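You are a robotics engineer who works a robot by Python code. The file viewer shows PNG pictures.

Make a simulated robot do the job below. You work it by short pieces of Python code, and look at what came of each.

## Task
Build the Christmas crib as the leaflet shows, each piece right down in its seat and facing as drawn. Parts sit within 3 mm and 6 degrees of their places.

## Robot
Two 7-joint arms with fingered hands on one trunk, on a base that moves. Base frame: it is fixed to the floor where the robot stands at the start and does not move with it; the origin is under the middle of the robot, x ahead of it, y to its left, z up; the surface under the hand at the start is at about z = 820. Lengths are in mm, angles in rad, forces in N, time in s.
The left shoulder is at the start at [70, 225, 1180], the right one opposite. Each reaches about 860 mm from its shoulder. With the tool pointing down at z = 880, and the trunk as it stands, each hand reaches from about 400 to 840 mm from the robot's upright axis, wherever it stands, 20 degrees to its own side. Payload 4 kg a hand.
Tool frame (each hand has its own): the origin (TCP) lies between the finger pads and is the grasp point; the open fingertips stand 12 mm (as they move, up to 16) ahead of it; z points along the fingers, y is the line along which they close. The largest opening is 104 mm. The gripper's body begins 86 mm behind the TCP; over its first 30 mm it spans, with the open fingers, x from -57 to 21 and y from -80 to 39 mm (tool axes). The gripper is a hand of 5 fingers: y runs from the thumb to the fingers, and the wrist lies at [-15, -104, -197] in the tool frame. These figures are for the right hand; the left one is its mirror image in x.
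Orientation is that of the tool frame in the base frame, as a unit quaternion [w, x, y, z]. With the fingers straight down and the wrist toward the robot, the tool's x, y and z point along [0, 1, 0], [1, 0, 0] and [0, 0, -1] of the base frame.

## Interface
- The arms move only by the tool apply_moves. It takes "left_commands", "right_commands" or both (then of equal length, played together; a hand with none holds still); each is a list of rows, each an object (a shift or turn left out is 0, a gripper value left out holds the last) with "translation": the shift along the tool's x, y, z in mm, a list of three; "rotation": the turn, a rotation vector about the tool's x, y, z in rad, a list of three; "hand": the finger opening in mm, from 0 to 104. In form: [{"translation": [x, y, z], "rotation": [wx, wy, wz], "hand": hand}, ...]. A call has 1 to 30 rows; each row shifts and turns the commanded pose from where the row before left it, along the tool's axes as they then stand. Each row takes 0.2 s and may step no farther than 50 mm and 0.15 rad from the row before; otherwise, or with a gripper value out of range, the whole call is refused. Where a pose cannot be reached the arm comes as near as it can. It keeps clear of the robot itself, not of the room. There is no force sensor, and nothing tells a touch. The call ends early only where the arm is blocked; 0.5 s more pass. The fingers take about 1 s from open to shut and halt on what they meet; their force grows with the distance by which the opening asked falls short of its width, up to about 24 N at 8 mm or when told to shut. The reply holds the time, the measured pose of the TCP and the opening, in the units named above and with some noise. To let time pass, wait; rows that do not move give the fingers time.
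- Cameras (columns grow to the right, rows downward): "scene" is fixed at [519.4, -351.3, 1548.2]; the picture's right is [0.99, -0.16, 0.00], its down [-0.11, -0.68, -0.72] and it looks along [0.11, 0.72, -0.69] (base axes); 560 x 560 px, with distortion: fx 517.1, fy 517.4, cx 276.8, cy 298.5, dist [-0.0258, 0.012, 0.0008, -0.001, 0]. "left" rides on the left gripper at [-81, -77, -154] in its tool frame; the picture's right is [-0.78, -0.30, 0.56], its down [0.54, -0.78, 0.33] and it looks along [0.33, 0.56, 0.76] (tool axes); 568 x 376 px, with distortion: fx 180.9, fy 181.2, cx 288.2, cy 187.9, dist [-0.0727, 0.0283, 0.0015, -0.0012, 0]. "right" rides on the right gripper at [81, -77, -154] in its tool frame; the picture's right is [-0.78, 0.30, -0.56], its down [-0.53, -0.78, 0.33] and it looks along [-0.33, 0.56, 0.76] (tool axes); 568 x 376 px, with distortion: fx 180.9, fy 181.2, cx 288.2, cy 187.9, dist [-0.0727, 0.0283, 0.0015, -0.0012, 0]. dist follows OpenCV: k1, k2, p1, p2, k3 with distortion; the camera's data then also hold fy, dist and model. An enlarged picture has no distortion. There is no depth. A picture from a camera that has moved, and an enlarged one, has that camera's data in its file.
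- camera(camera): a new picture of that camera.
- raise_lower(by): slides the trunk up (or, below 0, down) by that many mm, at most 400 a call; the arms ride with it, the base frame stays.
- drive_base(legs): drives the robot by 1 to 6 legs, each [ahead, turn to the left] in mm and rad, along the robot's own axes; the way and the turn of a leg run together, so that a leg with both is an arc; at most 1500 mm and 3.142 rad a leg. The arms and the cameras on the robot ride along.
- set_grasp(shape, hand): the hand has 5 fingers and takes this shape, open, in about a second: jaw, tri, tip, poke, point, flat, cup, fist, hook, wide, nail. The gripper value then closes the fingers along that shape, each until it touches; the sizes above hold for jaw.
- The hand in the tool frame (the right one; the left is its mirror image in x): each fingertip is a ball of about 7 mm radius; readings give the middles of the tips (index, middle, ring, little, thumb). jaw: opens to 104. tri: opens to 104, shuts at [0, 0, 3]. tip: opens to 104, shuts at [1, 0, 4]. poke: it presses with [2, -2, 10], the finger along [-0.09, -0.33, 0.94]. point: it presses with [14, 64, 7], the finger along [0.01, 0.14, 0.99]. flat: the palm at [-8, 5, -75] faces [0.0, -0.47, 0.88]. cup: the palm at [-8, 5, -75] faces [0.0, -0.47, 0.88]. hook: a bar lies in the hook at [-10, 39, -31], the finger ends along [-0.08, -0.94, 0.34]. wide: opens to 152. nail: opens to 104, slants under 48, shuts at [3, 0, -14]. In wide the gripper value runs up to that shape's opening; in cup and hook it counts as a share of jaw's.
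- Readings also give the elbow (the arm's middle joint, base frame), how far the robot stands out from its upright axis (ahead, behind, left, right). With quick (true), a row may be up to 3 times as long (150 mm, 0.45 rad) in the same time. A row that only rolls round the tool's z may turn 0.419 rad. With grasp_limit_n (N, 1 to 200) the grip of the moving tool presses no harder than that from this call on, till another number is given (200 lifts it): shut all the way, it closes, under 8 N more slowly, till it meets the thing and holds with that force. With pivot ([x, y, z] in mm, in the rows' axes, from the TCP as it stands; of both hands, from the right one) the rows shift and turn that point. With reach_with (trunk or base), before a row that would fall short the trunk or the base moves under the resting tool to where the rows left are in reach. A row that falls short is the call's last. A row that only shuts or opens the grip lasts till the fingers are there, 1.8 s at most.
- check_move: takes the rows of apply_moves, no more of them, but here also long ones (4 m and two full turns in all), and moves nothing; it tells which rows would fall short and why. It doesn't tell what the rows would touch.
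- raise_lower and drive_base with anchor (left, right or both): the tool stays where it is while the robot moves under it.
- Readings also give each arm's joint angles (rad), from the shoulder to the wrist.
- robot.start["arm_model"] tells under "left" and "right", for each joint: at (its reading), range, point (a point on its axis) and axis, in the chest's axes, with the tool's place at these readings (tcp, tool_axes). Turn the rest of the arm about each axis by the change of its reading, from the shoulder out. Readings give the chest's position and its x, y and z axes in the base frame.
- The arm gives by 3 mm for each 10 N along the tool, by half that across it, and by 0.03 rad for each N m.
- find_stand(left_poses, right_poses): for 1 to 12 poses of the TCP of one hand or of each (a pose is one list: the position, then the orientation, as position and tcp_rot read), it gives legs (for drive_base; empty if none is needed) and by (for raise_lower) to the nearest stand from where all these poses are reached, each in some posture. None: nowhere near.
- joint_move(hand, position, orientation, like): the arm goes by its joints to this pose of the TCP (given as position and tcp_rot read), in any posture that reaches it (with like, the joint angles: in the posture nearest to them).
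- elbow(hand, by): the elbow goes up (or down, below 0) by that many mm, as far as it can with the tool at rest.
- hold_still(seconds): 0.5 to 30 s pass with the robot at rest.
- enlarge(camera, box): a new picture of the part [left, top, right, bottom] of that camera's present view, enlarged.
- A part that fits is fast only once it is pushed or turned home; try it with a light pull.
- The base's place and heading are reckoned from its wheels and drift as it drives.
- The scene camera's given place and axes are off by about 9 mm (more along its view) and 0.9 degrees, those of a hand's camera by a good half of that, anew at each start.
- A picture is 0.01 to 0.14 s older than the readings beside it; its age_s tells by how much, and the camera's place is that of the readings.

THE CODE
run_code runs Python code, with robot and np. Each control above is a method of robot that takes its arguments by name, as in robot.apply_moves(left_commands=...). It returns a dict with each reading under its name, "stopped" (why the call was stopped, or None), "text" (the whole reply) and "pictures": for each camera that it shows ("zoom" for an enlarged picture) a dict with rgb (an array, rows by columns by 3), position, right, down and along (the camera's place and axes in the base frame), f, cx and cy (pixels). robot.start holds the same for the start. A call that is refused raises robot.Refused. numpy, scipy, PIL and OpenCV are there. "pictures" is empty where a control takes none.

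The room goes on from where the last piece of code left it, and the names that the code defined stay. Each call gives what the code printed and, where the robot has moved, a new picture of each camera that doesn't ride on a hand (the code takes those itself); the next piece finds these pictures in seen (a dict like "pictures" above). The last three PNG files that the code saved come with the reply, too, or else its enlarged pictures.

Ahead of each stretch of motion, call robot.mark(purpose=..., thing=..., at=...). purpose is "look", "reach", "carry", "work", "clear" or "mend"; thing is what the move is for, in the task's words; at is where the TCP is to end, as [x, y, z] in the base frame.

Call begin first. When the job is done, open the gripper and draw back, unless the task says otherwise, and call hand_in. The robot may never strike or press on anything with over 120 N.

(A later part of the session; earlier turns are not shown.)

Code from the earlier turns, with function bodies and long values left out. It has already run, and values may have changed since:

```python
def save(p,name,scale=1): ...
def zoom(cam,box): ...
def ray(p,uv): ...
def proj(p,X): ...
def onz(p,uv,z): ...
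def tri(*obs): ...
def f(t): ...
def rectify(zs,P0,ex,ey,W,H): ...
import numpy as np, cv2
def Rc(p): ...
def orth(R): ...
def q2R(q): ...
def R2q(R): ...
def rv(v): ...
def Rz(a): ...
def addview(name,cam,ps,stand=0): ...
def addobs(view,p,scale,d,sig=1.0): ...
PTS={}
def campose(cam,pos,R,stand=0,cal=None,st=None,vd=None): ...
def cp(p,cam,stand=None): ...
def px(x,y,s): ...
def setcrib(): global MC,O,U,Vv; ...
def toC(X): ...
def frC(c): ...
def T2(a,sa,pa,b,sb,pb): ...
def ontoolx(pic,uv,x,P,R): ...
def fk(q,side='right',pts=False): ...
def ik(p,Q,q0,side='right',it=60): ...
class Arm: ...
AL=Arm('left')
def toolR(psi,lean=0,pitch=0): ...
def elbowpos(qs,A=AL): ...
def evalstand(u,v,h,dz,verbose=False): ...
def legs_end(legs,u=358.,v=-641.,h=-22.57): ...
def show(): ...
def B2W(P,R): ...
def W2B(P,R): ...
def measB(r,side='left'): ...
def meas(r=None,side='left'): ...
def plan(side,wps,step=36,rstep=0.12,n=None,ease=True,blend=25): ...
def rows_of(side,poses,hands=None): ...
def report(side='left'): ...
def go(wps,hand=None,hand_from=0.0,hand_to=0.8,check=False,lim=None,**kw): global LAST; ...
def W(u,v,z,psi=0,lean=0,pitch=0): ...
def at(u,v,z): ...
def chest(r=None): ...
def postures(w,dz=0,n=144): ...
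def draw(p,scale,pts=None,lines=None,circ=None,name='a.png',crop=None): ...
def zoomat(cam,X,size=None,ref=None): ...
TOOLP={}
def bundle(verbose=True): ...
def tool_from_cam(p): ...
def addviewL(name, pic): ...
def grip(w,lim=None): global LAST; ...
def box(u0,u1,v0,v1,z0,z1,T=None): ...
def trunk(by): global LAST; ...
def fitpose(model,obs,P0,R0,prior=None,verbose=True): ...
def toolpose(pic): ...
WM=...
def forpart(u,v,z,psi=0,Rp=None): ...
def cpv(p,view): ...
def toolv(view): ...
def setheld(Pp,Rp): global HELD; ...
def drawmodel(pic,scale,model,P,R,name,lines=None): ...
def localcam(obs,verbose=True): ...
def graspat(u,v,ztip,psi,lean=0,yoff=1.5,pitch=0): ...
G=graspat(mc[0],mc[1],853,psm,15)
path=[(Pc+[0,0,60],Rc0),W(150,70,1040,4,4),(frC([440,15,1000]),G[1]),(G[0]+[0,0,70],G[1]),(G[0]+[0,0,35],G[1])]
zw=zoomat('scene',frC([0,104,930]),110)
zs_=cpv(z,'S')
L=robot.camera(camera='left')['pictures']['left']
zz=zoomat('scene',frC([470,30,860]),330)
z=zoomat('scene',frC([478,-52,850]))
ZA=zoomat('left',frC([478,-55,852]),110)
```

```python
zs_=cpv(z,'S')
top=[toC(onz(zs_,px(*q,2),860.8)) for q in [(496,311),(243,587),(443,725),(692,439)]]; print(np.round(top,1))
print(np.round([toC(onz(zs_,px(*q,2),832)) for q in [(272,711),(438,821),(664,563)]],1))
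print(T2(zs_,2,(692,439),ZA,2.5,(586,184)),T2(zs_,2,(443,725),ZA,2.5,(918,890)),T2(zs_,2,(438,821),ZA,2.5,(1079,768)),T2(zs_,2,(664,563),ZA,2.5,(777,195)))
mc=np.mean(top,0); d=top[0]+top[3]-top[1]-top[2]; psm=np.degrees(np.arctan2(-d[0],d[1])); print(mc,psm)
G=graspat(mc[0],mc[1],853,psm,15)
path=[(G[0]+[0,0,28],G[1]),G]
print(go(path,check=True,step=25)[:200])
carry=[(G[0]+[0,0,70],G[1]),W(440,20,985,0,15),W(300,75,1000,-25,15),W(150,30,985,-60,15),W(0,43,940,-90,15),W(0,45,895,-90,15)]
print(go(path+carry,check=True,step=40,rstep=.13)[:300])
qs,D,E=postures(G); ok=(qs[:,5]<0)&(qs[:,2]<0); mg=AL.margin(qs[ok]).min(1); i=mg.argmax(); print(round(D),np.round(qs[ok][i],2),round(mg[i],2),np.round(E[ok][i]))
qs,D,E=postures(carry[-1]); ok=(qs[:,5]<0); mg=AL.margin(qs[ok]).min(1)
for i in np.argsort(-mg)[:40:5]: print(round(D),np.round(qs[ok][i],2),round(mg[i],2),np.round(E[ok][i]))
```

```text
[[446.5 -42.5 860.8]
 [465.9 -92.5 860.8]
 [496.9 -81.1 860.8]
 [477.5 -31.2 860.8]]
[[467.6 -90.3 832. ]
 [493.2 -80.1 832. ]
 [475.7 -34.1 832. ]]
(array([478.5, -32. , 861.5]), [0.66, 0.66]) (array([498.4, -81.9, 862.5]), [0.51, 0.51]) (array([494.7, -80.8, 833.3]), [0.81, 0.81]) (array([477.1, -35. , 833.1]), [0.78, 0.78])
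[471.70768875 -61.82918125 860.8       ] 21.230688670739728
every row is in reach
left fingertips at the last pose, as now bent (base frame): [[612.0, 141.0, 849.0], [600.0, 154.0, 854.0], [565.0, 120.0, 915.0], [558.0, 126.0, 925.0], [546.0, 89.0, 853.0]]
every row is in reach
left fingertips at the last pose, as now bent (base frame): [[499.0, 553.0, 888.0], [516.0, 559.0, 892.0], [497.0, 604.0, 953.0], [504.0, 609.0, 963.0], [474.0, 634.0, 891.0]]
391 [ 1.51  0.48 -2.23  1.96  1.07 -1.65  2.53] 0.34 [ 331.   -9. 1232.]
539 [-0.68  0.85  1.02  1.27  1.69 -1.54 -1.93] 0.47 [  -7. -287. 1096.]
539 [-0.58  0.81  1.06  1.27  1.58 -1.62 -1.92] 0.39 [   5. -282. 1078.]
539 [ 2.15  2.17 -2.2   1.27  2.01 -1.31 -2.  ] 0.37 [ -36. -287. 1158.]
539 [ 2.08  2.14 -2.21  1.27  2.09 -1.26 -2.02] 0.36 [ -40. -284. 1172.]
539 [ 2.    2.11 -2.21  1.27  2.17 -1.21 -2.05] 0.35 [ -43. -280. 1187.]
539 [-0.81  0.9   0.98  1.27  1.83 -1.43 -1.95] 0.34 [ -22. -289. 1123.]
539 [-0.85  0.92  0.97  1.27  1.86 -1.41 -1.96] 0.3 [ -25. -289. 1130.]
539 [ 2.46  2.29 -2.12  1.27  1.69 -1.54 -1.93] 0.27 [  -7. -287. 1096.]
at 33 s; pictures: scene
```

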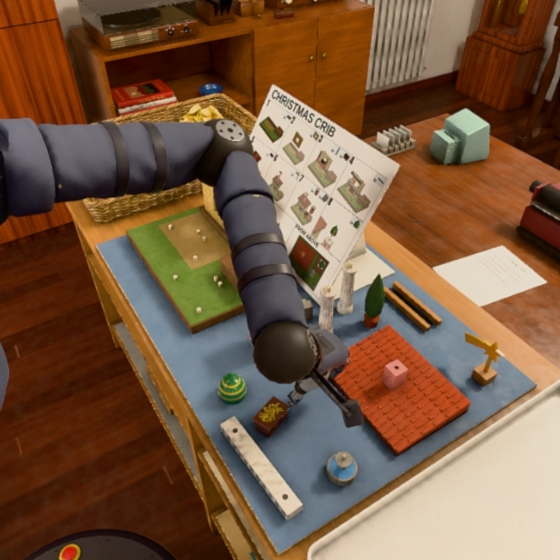

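```python
G=graspat(mc[0]+0.6,mc[1]-0.3,854,psm,15,yoff=2.5)
robot.mark(purpose='reach',thing='manger',at=at(*toC(G[0])))
go([(G[0]+[0,0,30],G[1]),G],step=18,blend=8,hand=66,hand_to=0.4)
grip(0,18)
z=zoomat('scene',frC([472,-62,850])); save(z,'b.png',2)
ZA=zoomat('left',frC([472,-62,852]),130); save(ZA,'a.png',2.5)
```

```text
left TCP [472.  -60.8 856.4] err [-0.3 -1.4 -1.2] rot err(mrad) [-1.  1. -3.] w 64.6 q [ 1.31  0.58 -1.98  1.96  0.92 -1.82  2.42] elbow [ 291.  -15. 1181.] chest z 1263.4 stop None
left TCP [472.1 -61.  856.5] err [-0.2 -1.5 -1.1] rot err(mrad) [-1.  1. -3.] w 46.3 q [ 1.31  0.58 -1.98  1.96  0.92 -1.82  2.42] elbow [ 289.  -13. 1181.] chest z 1263.4 stop None
[[-9.1, 32.4, 3.6], [8.3, 32.6, 3.7], [24.3, -7.0, -60.3], [34.6, -7.8, -66.6], [0.0, -31.9, 3.2]]
at 36 s; pictures: scene, b.png, a.png
```

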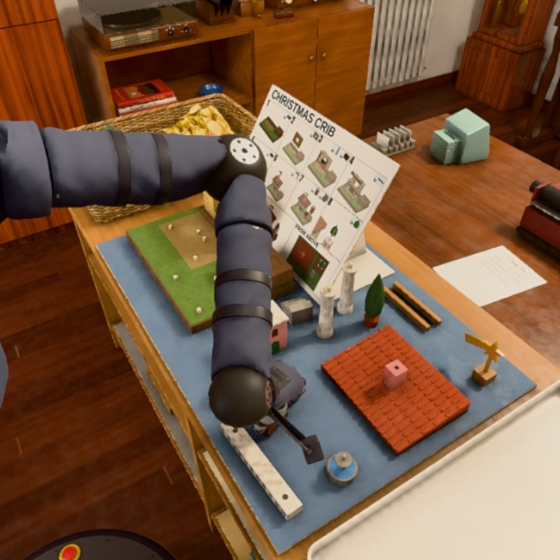

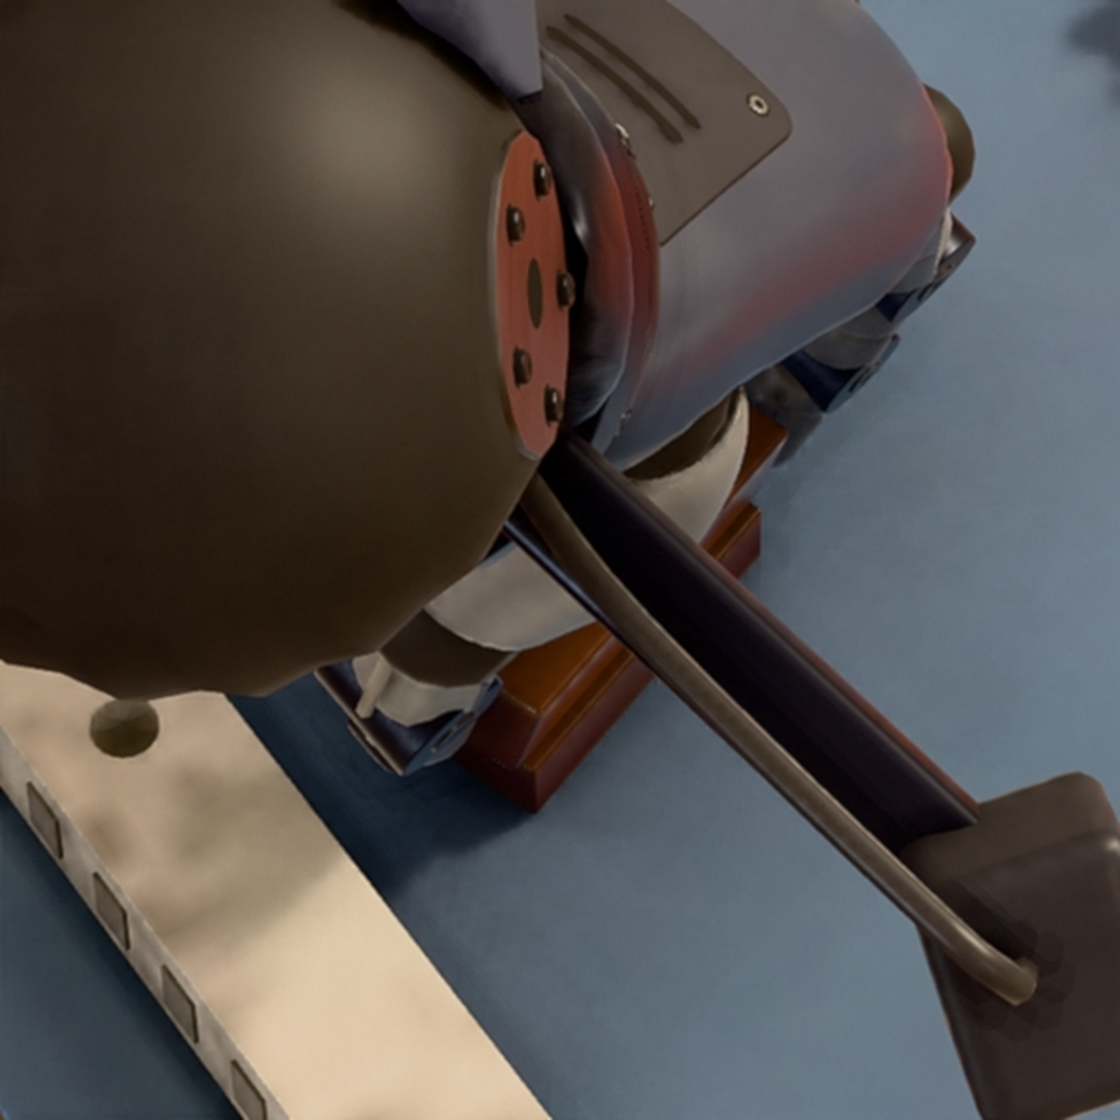

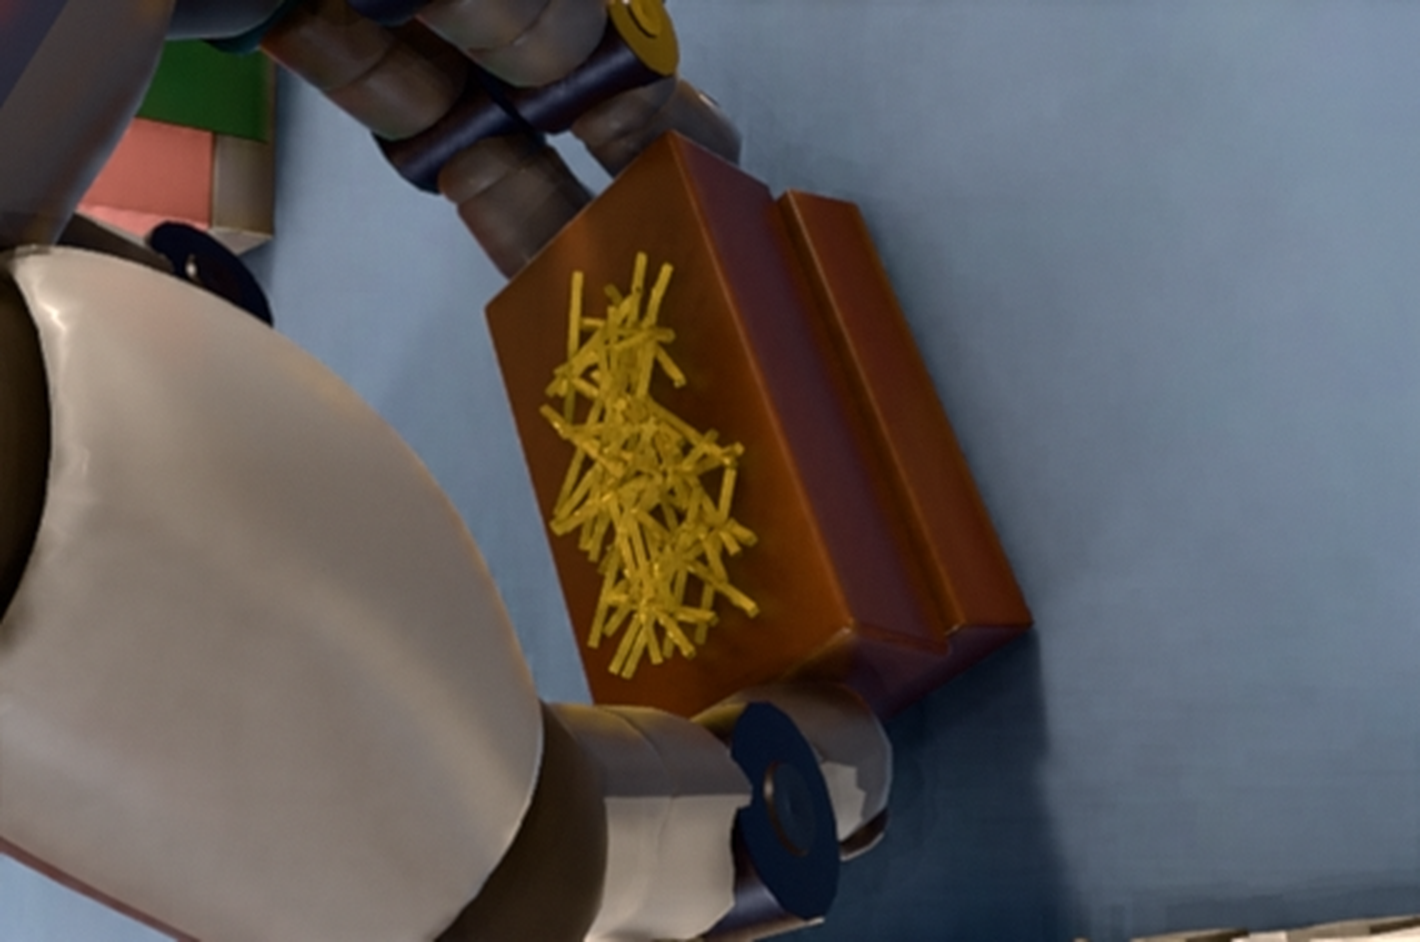

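```python
MM=dict(m1=(26.7,16.5,28.8),m4=(26.7,-16.5,28.8),m3=(-26.7,-16.5,28.8),m2=(-26.7,16.5,28.8),m4b=(24.6,-13.8,0),m3b=(-24.6,-13.8,0),m1b=(24.6,13.8,0),m2b=(-24.6,13.8,0))
lc=localcam([(ZA,2.5,{})],False)
lo=(lc(ZA),2.5,dict(m4=(672,129),m1=(485,310),m3=(850,627),m4b=(856,205),m3b=(1032,623)))
so=(cpv(z,'S'),2,dict(m4=(788,430),m3=(540,713),m3b=(536,812),m4b=(760,553)))
R0_=MC@Rz(np.radians(111.2)); fitpose(MM,[lo],frC([472,-62,832]),R0_)
Pw,Rw=fitpose(MM,[lo,so],frC([472,-62,832]),R0_); setheld(Pw,Rw)
robot.mark(purpose='carry',thing='manger',at=at(0,45,882))
hov=forpart(-0.3,44.9,873); print(toC(hov[0]))
carry=[(G[0]+[0,0,70],G[1]),W(440,20,985,0,15),W(300,75,1000,-25,15),W(150,30,985,-60,15),(hov[0]+[0,0,50]-3*Vv,hov[1]),hov]
t=go(carry,check=True,step=36,rstep=.12); print(t[:100])
if t.startswith('every'): go(carry,step=36,rstep=.12)
z=zoomat('scene',frC([0,45,875])); save(z,'b.png',2.4)
ZA=zoomat('left',frC([0,45,880]),130); save(ZA,'a.png',2.5)
ZB=zoomat('left',frC([10,10,865]),260); save(ZB,'c.png',2.5)
```

```text
fit [472.3 -60.8 832.8] rot deg [-1.0000e-01  4.7000e-01  1.1116e+02] res mm [-0.2 -0.   0.1 -0.1  0.1 -0.   0.   0.1 -0.   0.1]
fit [470.7 -60.3 831.3] rot deg [  0.22   0.14 110.92] res mm [-0.2  0.3  0.3 -0.1  0.  -0.1 -0.2  0.2 -0.4 -0.2  0.2  0.1  0.   0.2
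  0.   0.   0.1  0.1]
[-4.41407419e-02  4.32176836e+01  8.99250790e+02]
every row is in reach
left fingertips at the last pose, as now bent (base frame): [[494.0, 561.0, 89
left TCP [-4.000e-01  4.390e+01  8.983e+02] err [-0.4  0.6 -1. ] rot err(mrad) [ 4. -3. -0.] w 46.3 q [ 1.98  2.11 -2.18  1.29  2.17 -1.22 -2.04] elbow [ -46. -284. 1189.] chest z 1260.0 stop None
at 41 s; pictures: scene, b.png, a.png, c.png
```

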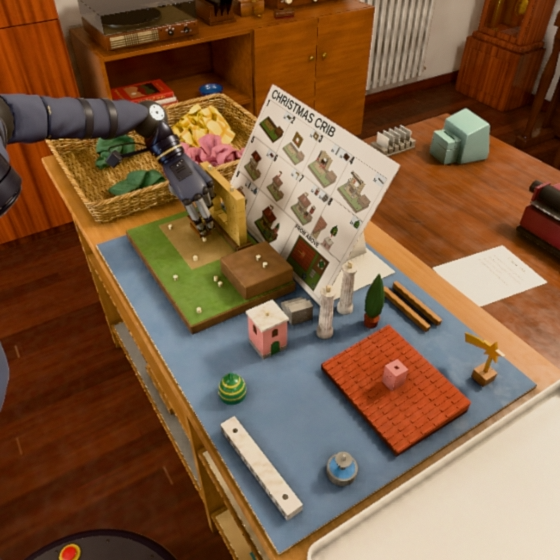

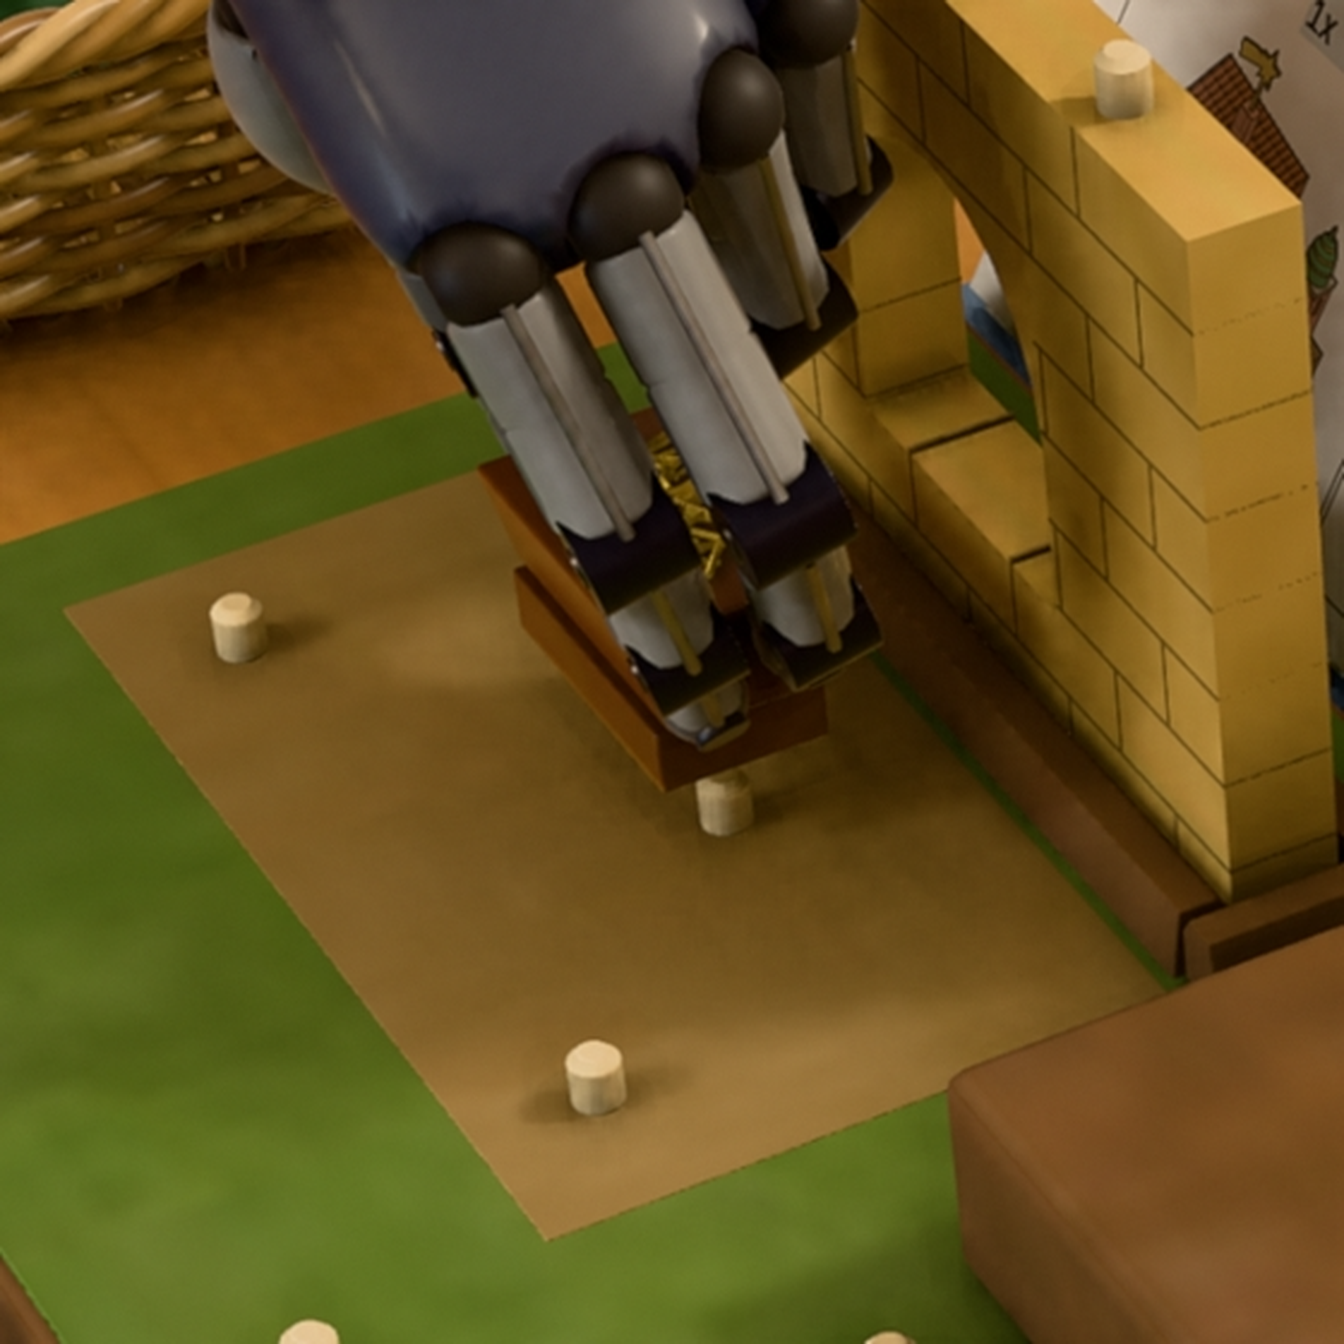

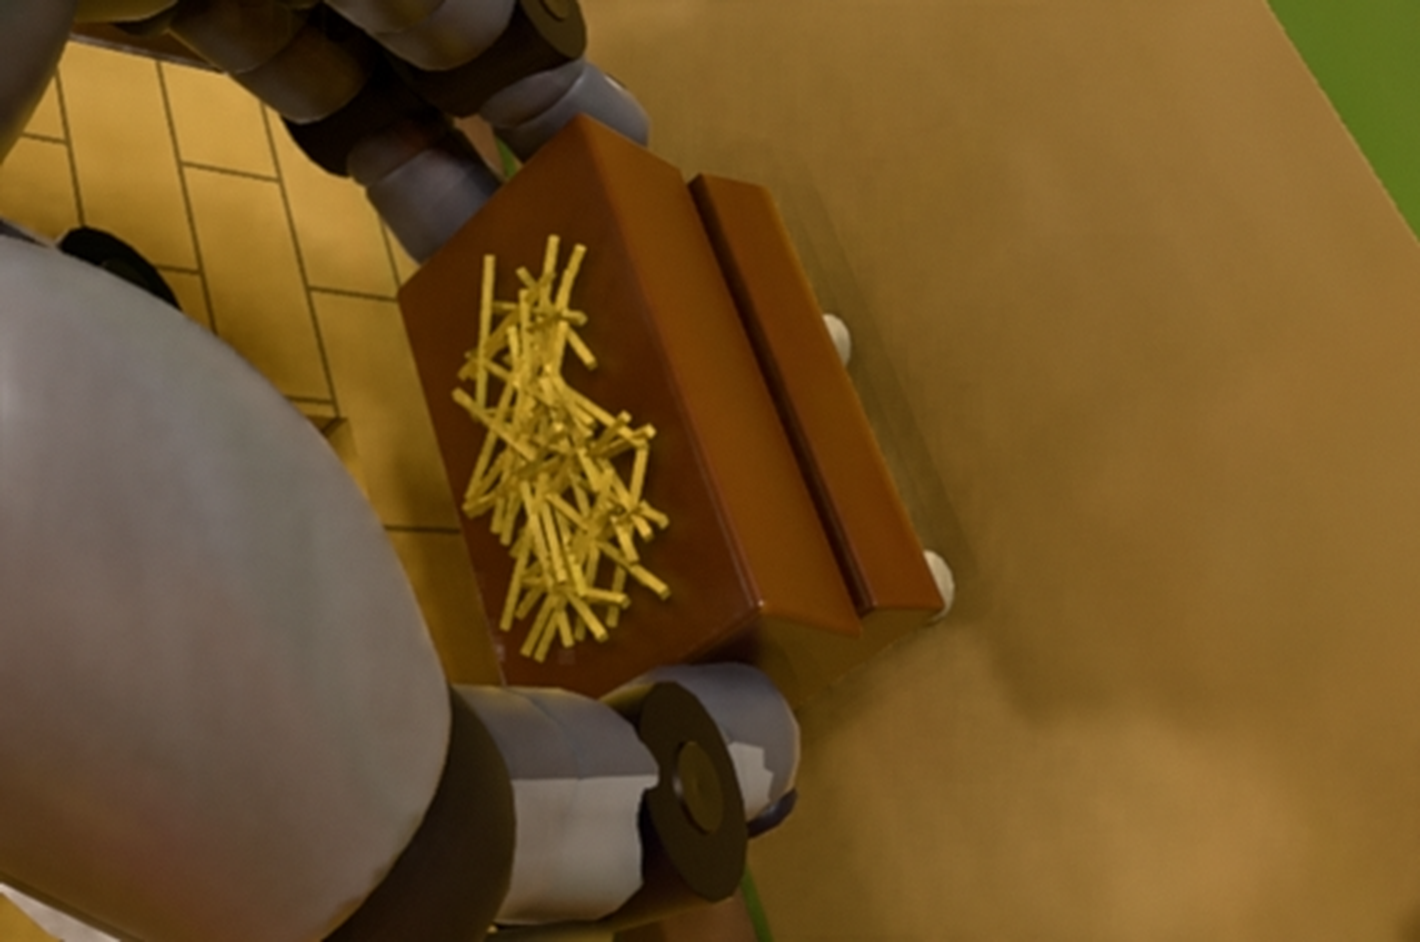

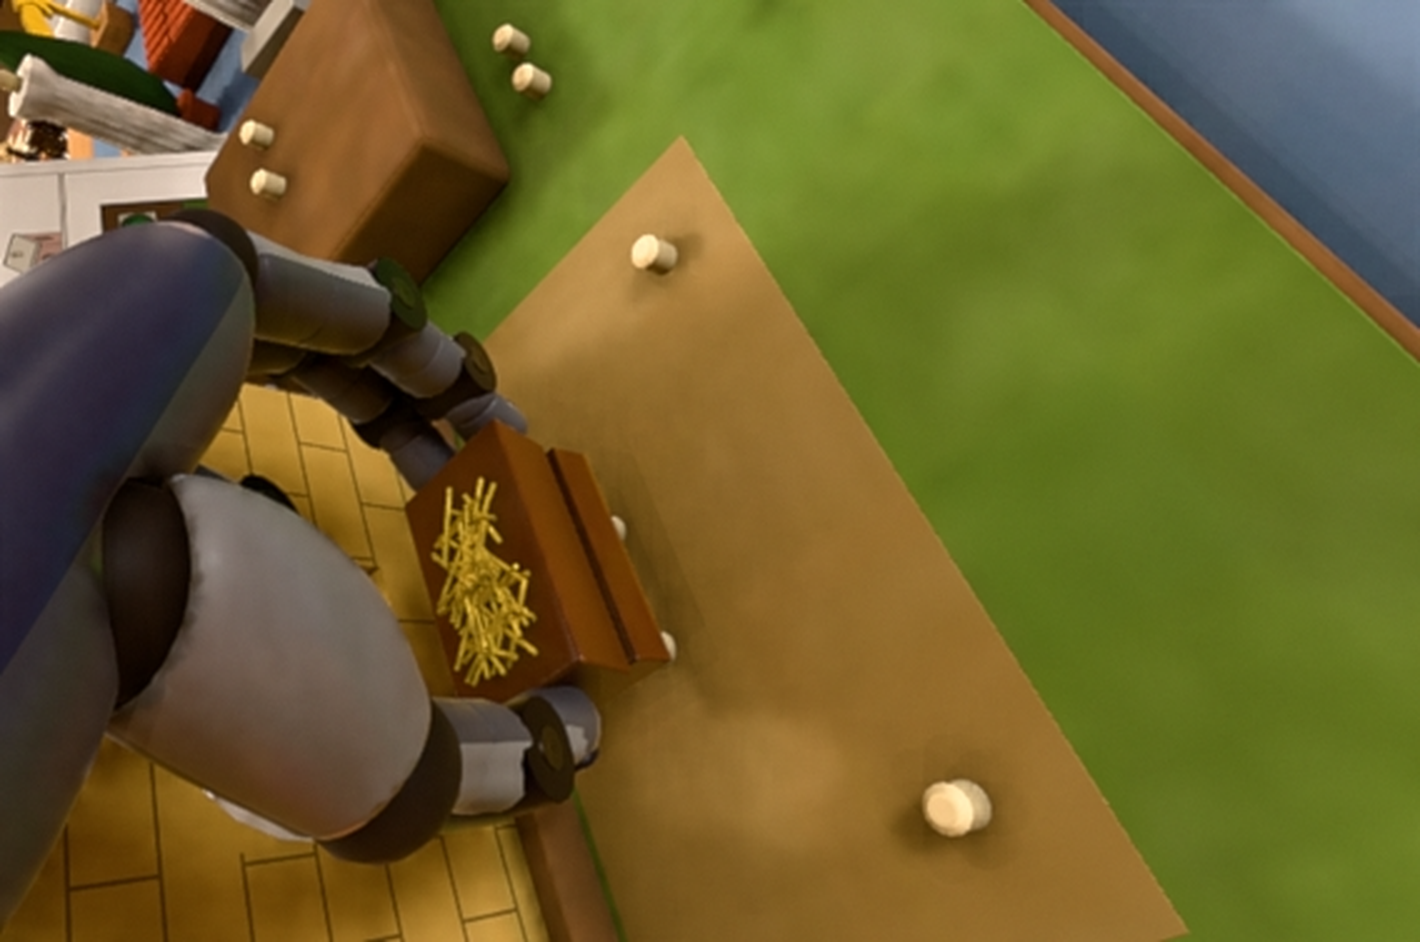

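```python
addviewL('L6',ZB['raw'])
addobs('L6',ZB['raw'],2.5,dict(pColR=(642,251),pColL=(941,809),sandFR=(682,135),sandFL=(1189,933),pStL=(520,77),pStR=(500,37),pToL=(257,182),pToR=(246,132)))
addobs('S',z['raw'],2.4,dict(pColL=(237,602),pColR=(594,1051),sandFL=(65,610),sandFR=(548,1241)))
sol=bundle(); setcrib()
for k in PTS:
    if k[0]=='p' or k[:4]=='sand' or k[:2]=='rl': print(k,np.round(toC(PTS[k]),1),end='; ')
print()
def circle(c,r,n=33,R=None):
    R=MC if R is None else R; a=np.linspace(0,2*np.pi,n); return [np.array(c)+R@[r*np.cos(t),r*np.sin(t),0] for t in a]
def peglines(names=None):
    out=[]
    for k in names or [k for k in PTS if k[0]=='p']:
        c=PTS[k]; out+=[circle(c,2.5),circle(c-[0,0,8.3],4)]
    return out
lo=(cpv(ZA,'L6'),2.5,dict(m4=(581,113),m1=(397,294),m3=(759,606),m4b=(765,187),m3b=(945,607)))
so=(cpv(z,'S'),2.4,dict(m3=(478,466),m3b=(520,626),m4b=(666,792),m1b=(828,734)))
fitpose(MM,[lo],frC([0,45,873]),MC)
Pw,Rw=fitpose(MM,[lo,so],frC([0,45,873]),MC)
mb=lambda P,R:box(-24.6,24.6,-13.8,13.8,0,9,T=lambda c:P+R@np.array(c))
draw(cpv(z,'S'),3,lines=peglines()+mb(Pw,Rw),name='b.png',crop=(0,500,1300,1680));
draw(cpv(ZA,'L6'),2.5,lines=peglines()+mb(Pw,Rw),name='a.png'); draw(cpv(ZB,'L6'),2.5,lines=peglines(),name='c.png');
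```

```text
S 72 rms 0.56 [] 0
L0 45 rms 0.41 [] [-0.   0.1 -0.  -0.1  0.1  0.2]
R0 21 rms 0.51 [] [ 0.  -0.1 -0.1 -0.7  0.4 -0.2]
L1 45 rms 0.44 [] [ 0.1 -0.3  0.9 -0.4 -0.5  1. ]
R1 18 rms 0.44 [] [-0.   0.2  0.   0.6 -0.4  0.4]
L2 12 rms 0.36 [] [ 0.   0.5  0.   1.  -1.   0. ]
L3 5 rms 0.33 [] [-0.3 -0.4 -0.3 -0.4  0.9  0.1]
L4 12 rms 0.32 [] [-0.1 -0.3 -0.1 -0.4  0.1 -0. ]
L5 7 rms 0.42 [] [-0.1  0.1 -0.1  0.2  0.2 -0.8]
L6 8 rms 0.35 [] [ 0.4  0.2 -0.1  0.5 -0.1  0.5]
scene [-3.2 -7.2 10.3 -5.8 -6.1  1. ]
left [-0.9 -0.7 -3.   1.7 -3.1 -4.1]
right [-3.4  1.9  2.7  0.3 -0.7 -2.1]
{0: array([0., 0., 0.]), 1: array([ 2.2, -3.7, -4.7])}
pColL [-64.9  -0.  864.9]; pColR [ 64.9   0.  864.9]; pFou [100.  -59.9 864.9]; pManL [-14.9  44.6 864.9]; pManR [ 15.   44.8 864.9]; pStL [144.9   7.3 864.9]; pStR [164.8   7.4 864.9]; pToL [171.5  91.  900.2]; pToR [197.2  91.1 900.1]; sandFR [ 89.5 -20.1 856.5]; pTree [207.3 -59.6 864.9]; sandFL [-90.1 -20.2 856.4]; rlFLi [-85.5  92.2 867.4]; rlFRi [ 84.1  93.3 867.3]; rlFRo [ 84.   86.4 867.4]; sandBL [-89.9  81.5 856.4]; sandBR [ 89.6  81.9 856.8]; 
fit [  0.   44.3 874.9] rot deg [-0.25  0.71  0.84] res mm [-0.2 -0.1  0.  -0.   0.1  0.1  0.2  0.2 -0.1 -0.2]
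fit [5.000e-01 4.470e+01 8.742e+02] rot deg [-0.57  0.54  0.71] res mm [-0.2  0.   0.2 -0.   0.1  0.1  0.2  0.2 -0.2 -0.3 -0.1  0.2  0.1 -0.2
 -0.3  0.   0.3 -0.1]
at 41 s; pictures: b.png, a.png, c.png
```

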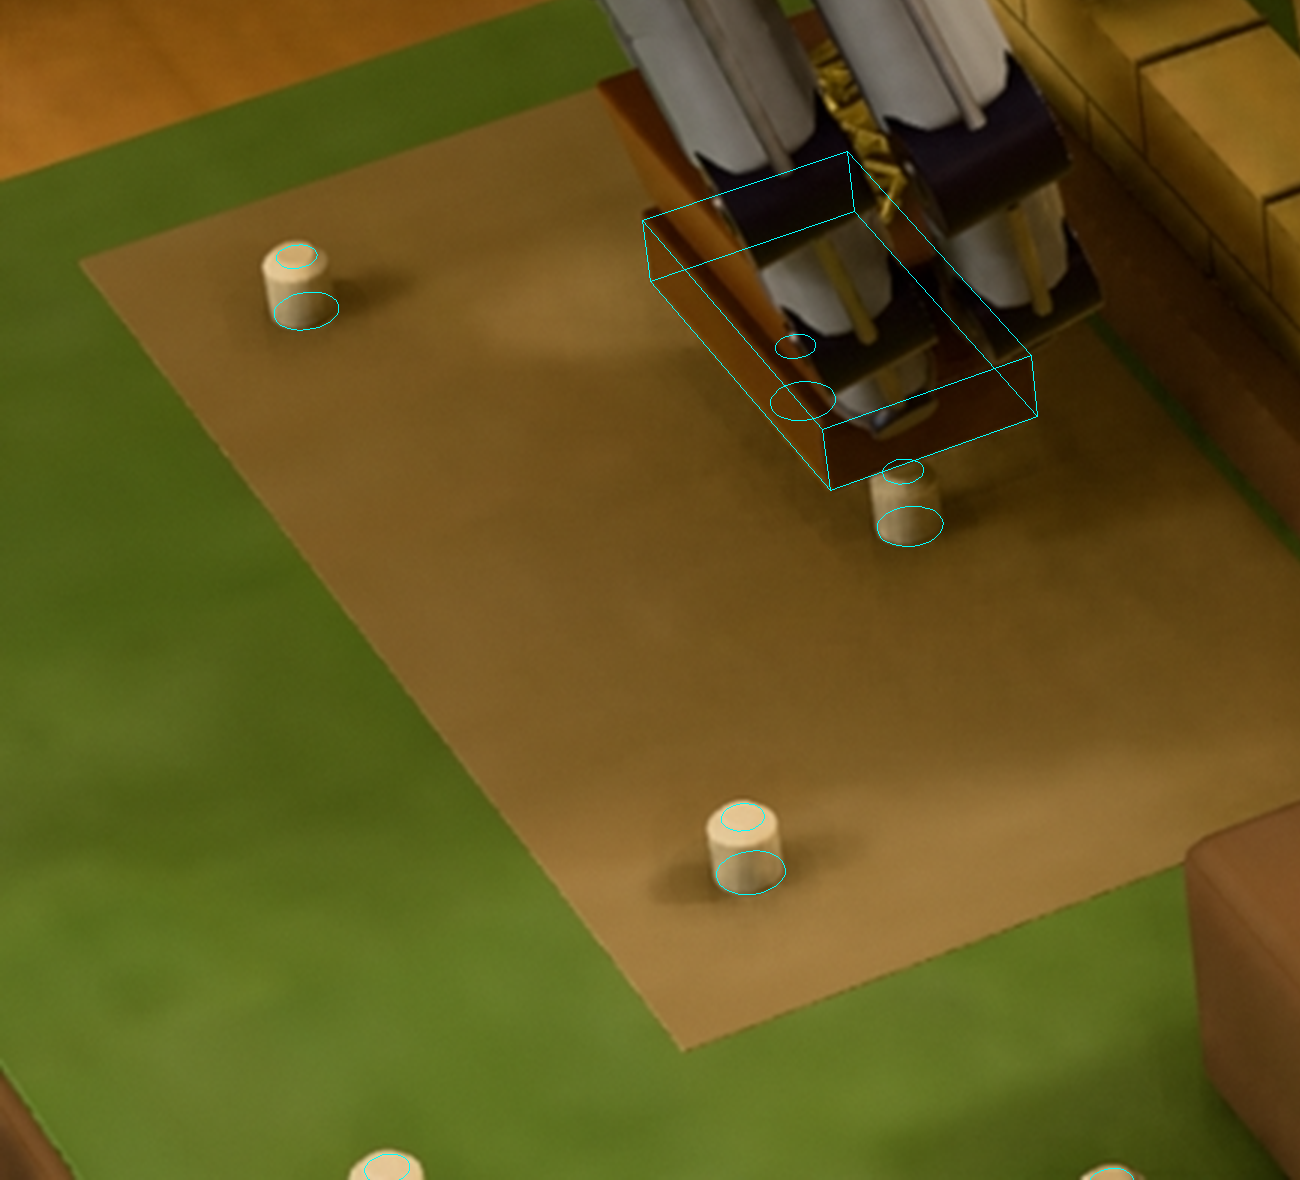

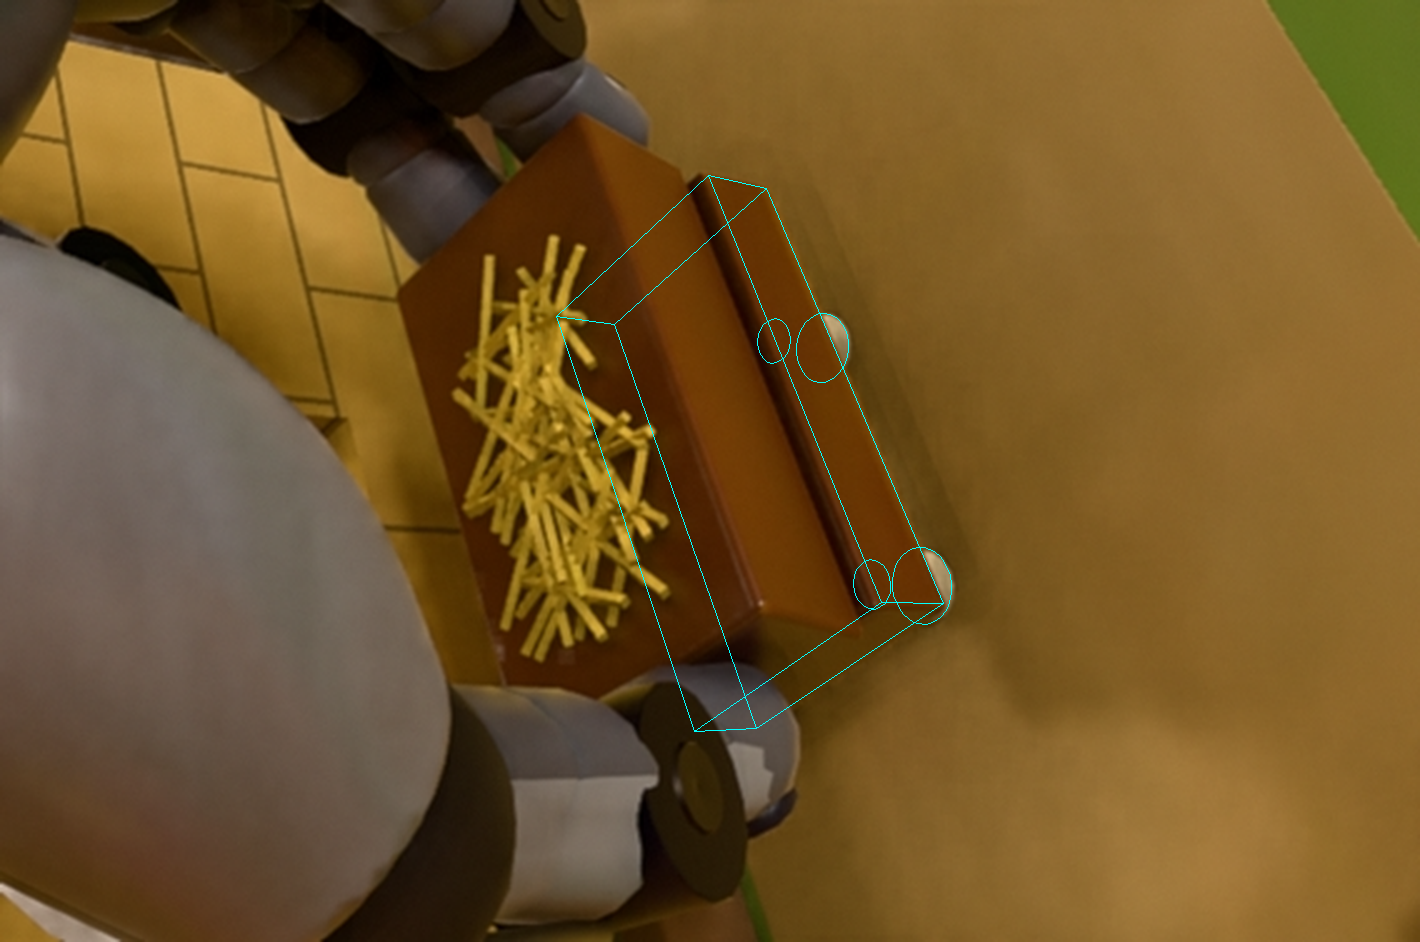

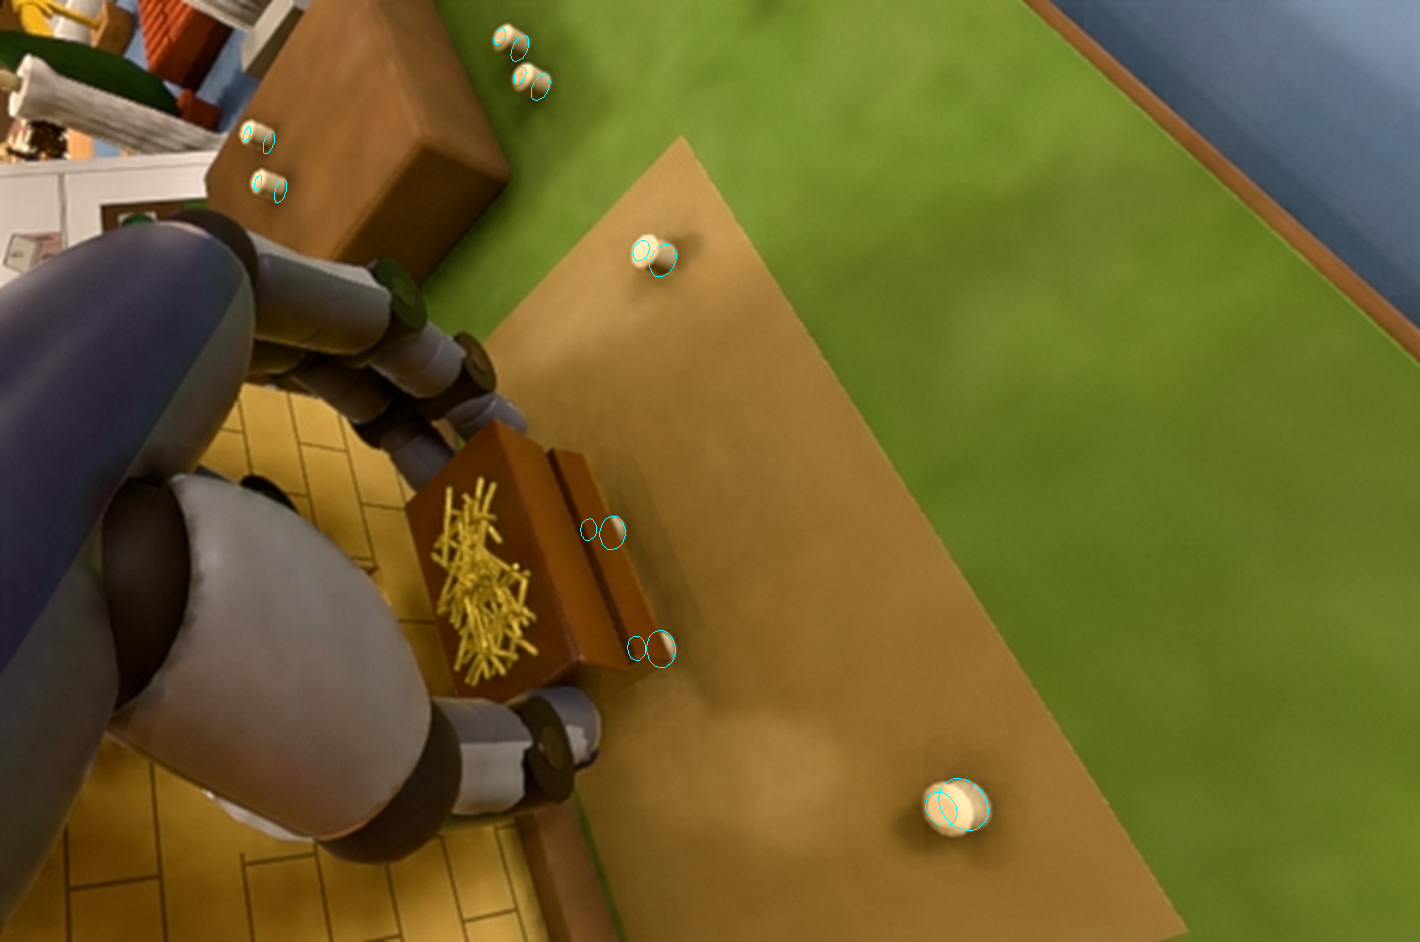

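```python
setheld(Pw,Rw)
go([forpart(0,44.7,869),forpart(0,44.7,860.5)],step=4,blend=2)
z=zoomat('scene',frC([0,45,875])); draw(cpv(z,'S'),3,lines=mb(frC([0,44.7,860.5]),MC),name='b.png',crop=(300,500,1300,1300));
ZA=zoomat('left',frC([0,45,868]),130); draw(ZA,2.5,lines=mb(frC([0,44.7,860.5]),MC),name='a.png');
```

```text
left TCP [-5.000e-01  4.440e+01  8.851e+02] err [-0.4  0.7 -0.4] rot err(mrad) [ 1.  5. -4.] w 46.3 q [ 2.02  2.11 -2.24  1.25  2.18 -1.21 -2.09] elbow [ -45. -279. 1183.] chest z 1260.0 stop None
at 42 s; pictures: scene, b.png, a.png
```

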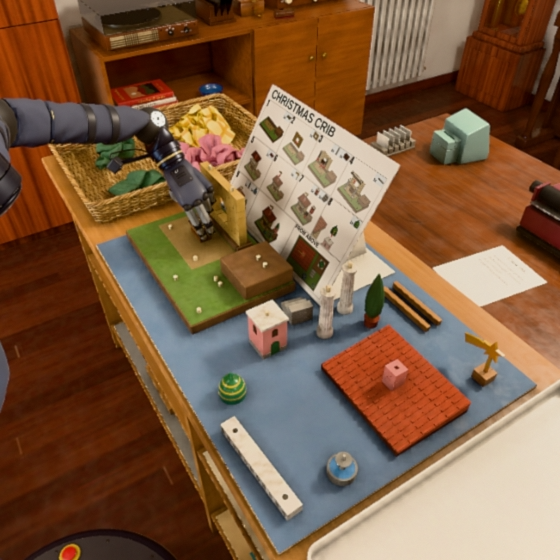

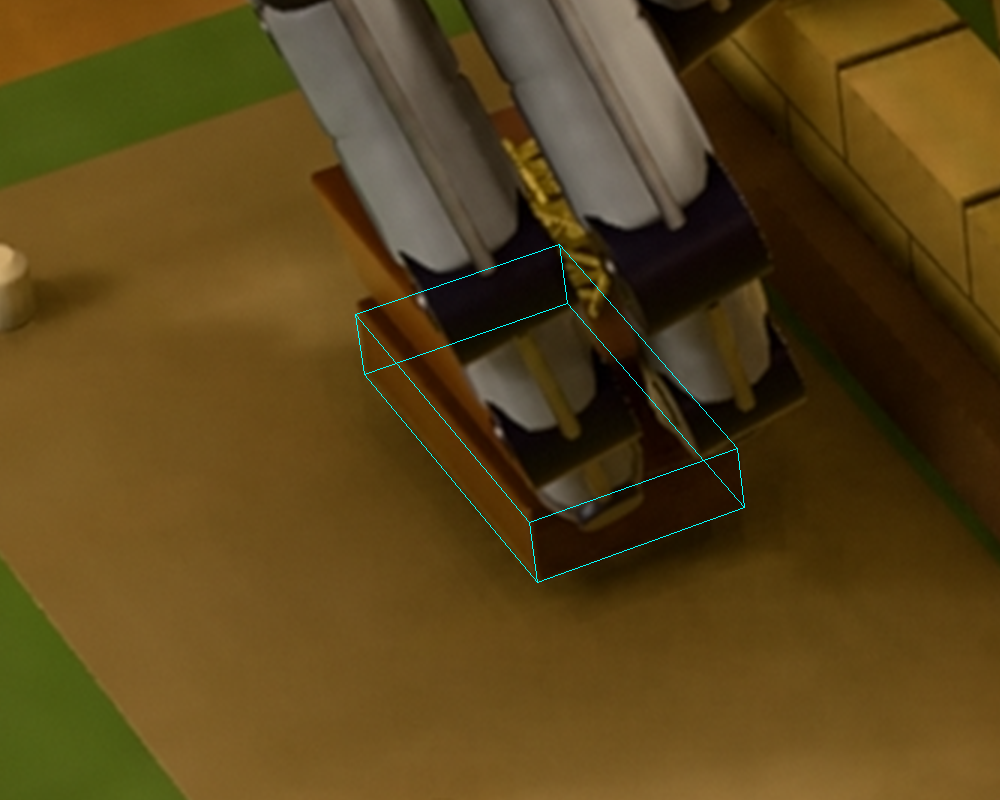

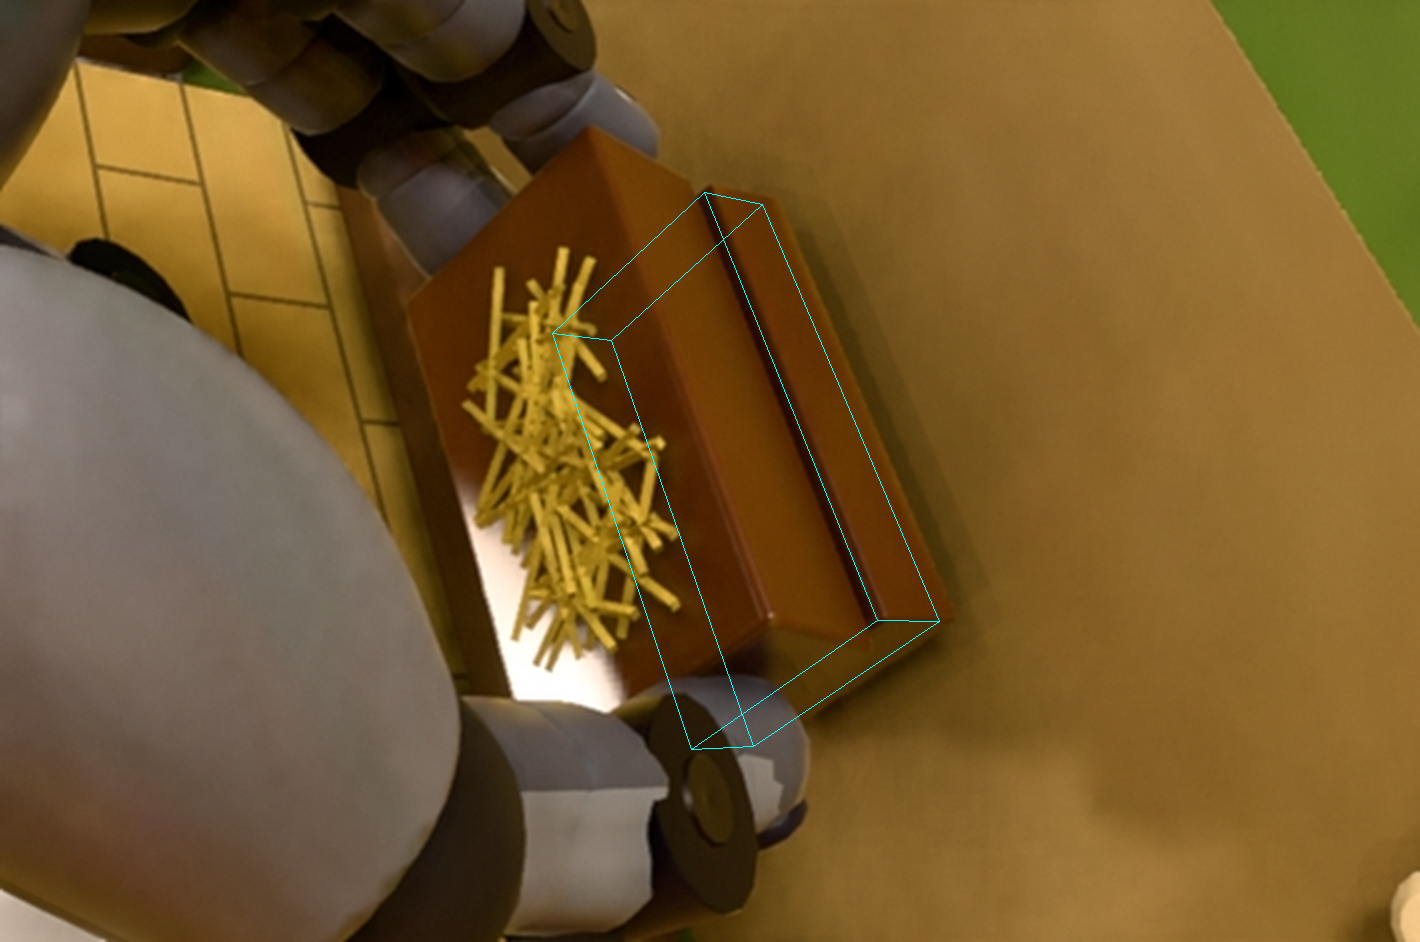

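```python
go([forpart(0,44.7,854.6)],n=3)
z=zoomat('scene',frC([0,45,875])); draw(cpv(z,'S'),3,lines=mb(frC([0,44.7,856.5]),MC),name='b.png',crop=(300,500,1300,1300));
cA=toC(PTS['colA']); cB=toC(PTS['colB']); print(cA,cB,toC(PTS['cyp']))
zc=zoomat('scene',frC([345,158,895])); save(zc,'a.png',2.4)
```

```text
left TCP [1.000e-01 4.260e+01 8.801e+02] err [ 0.2 -1.1  0.5] rot err(mrad) [ 1.  5. -2.] w 45.9 q [ 2.03  2.1  -2.26  1.25  2.18 -1.2  -2.1 ] elbow [ -43. -279. 1182.] chest z 1260.0 stop None
[358.09376915 122.08794232 949.60450992] [328.22513371 191.70554999 949.59822493] [384.84583918 210.83398522 955.90573569]
at 43 s; pictures: scene, b.png, a.png
```

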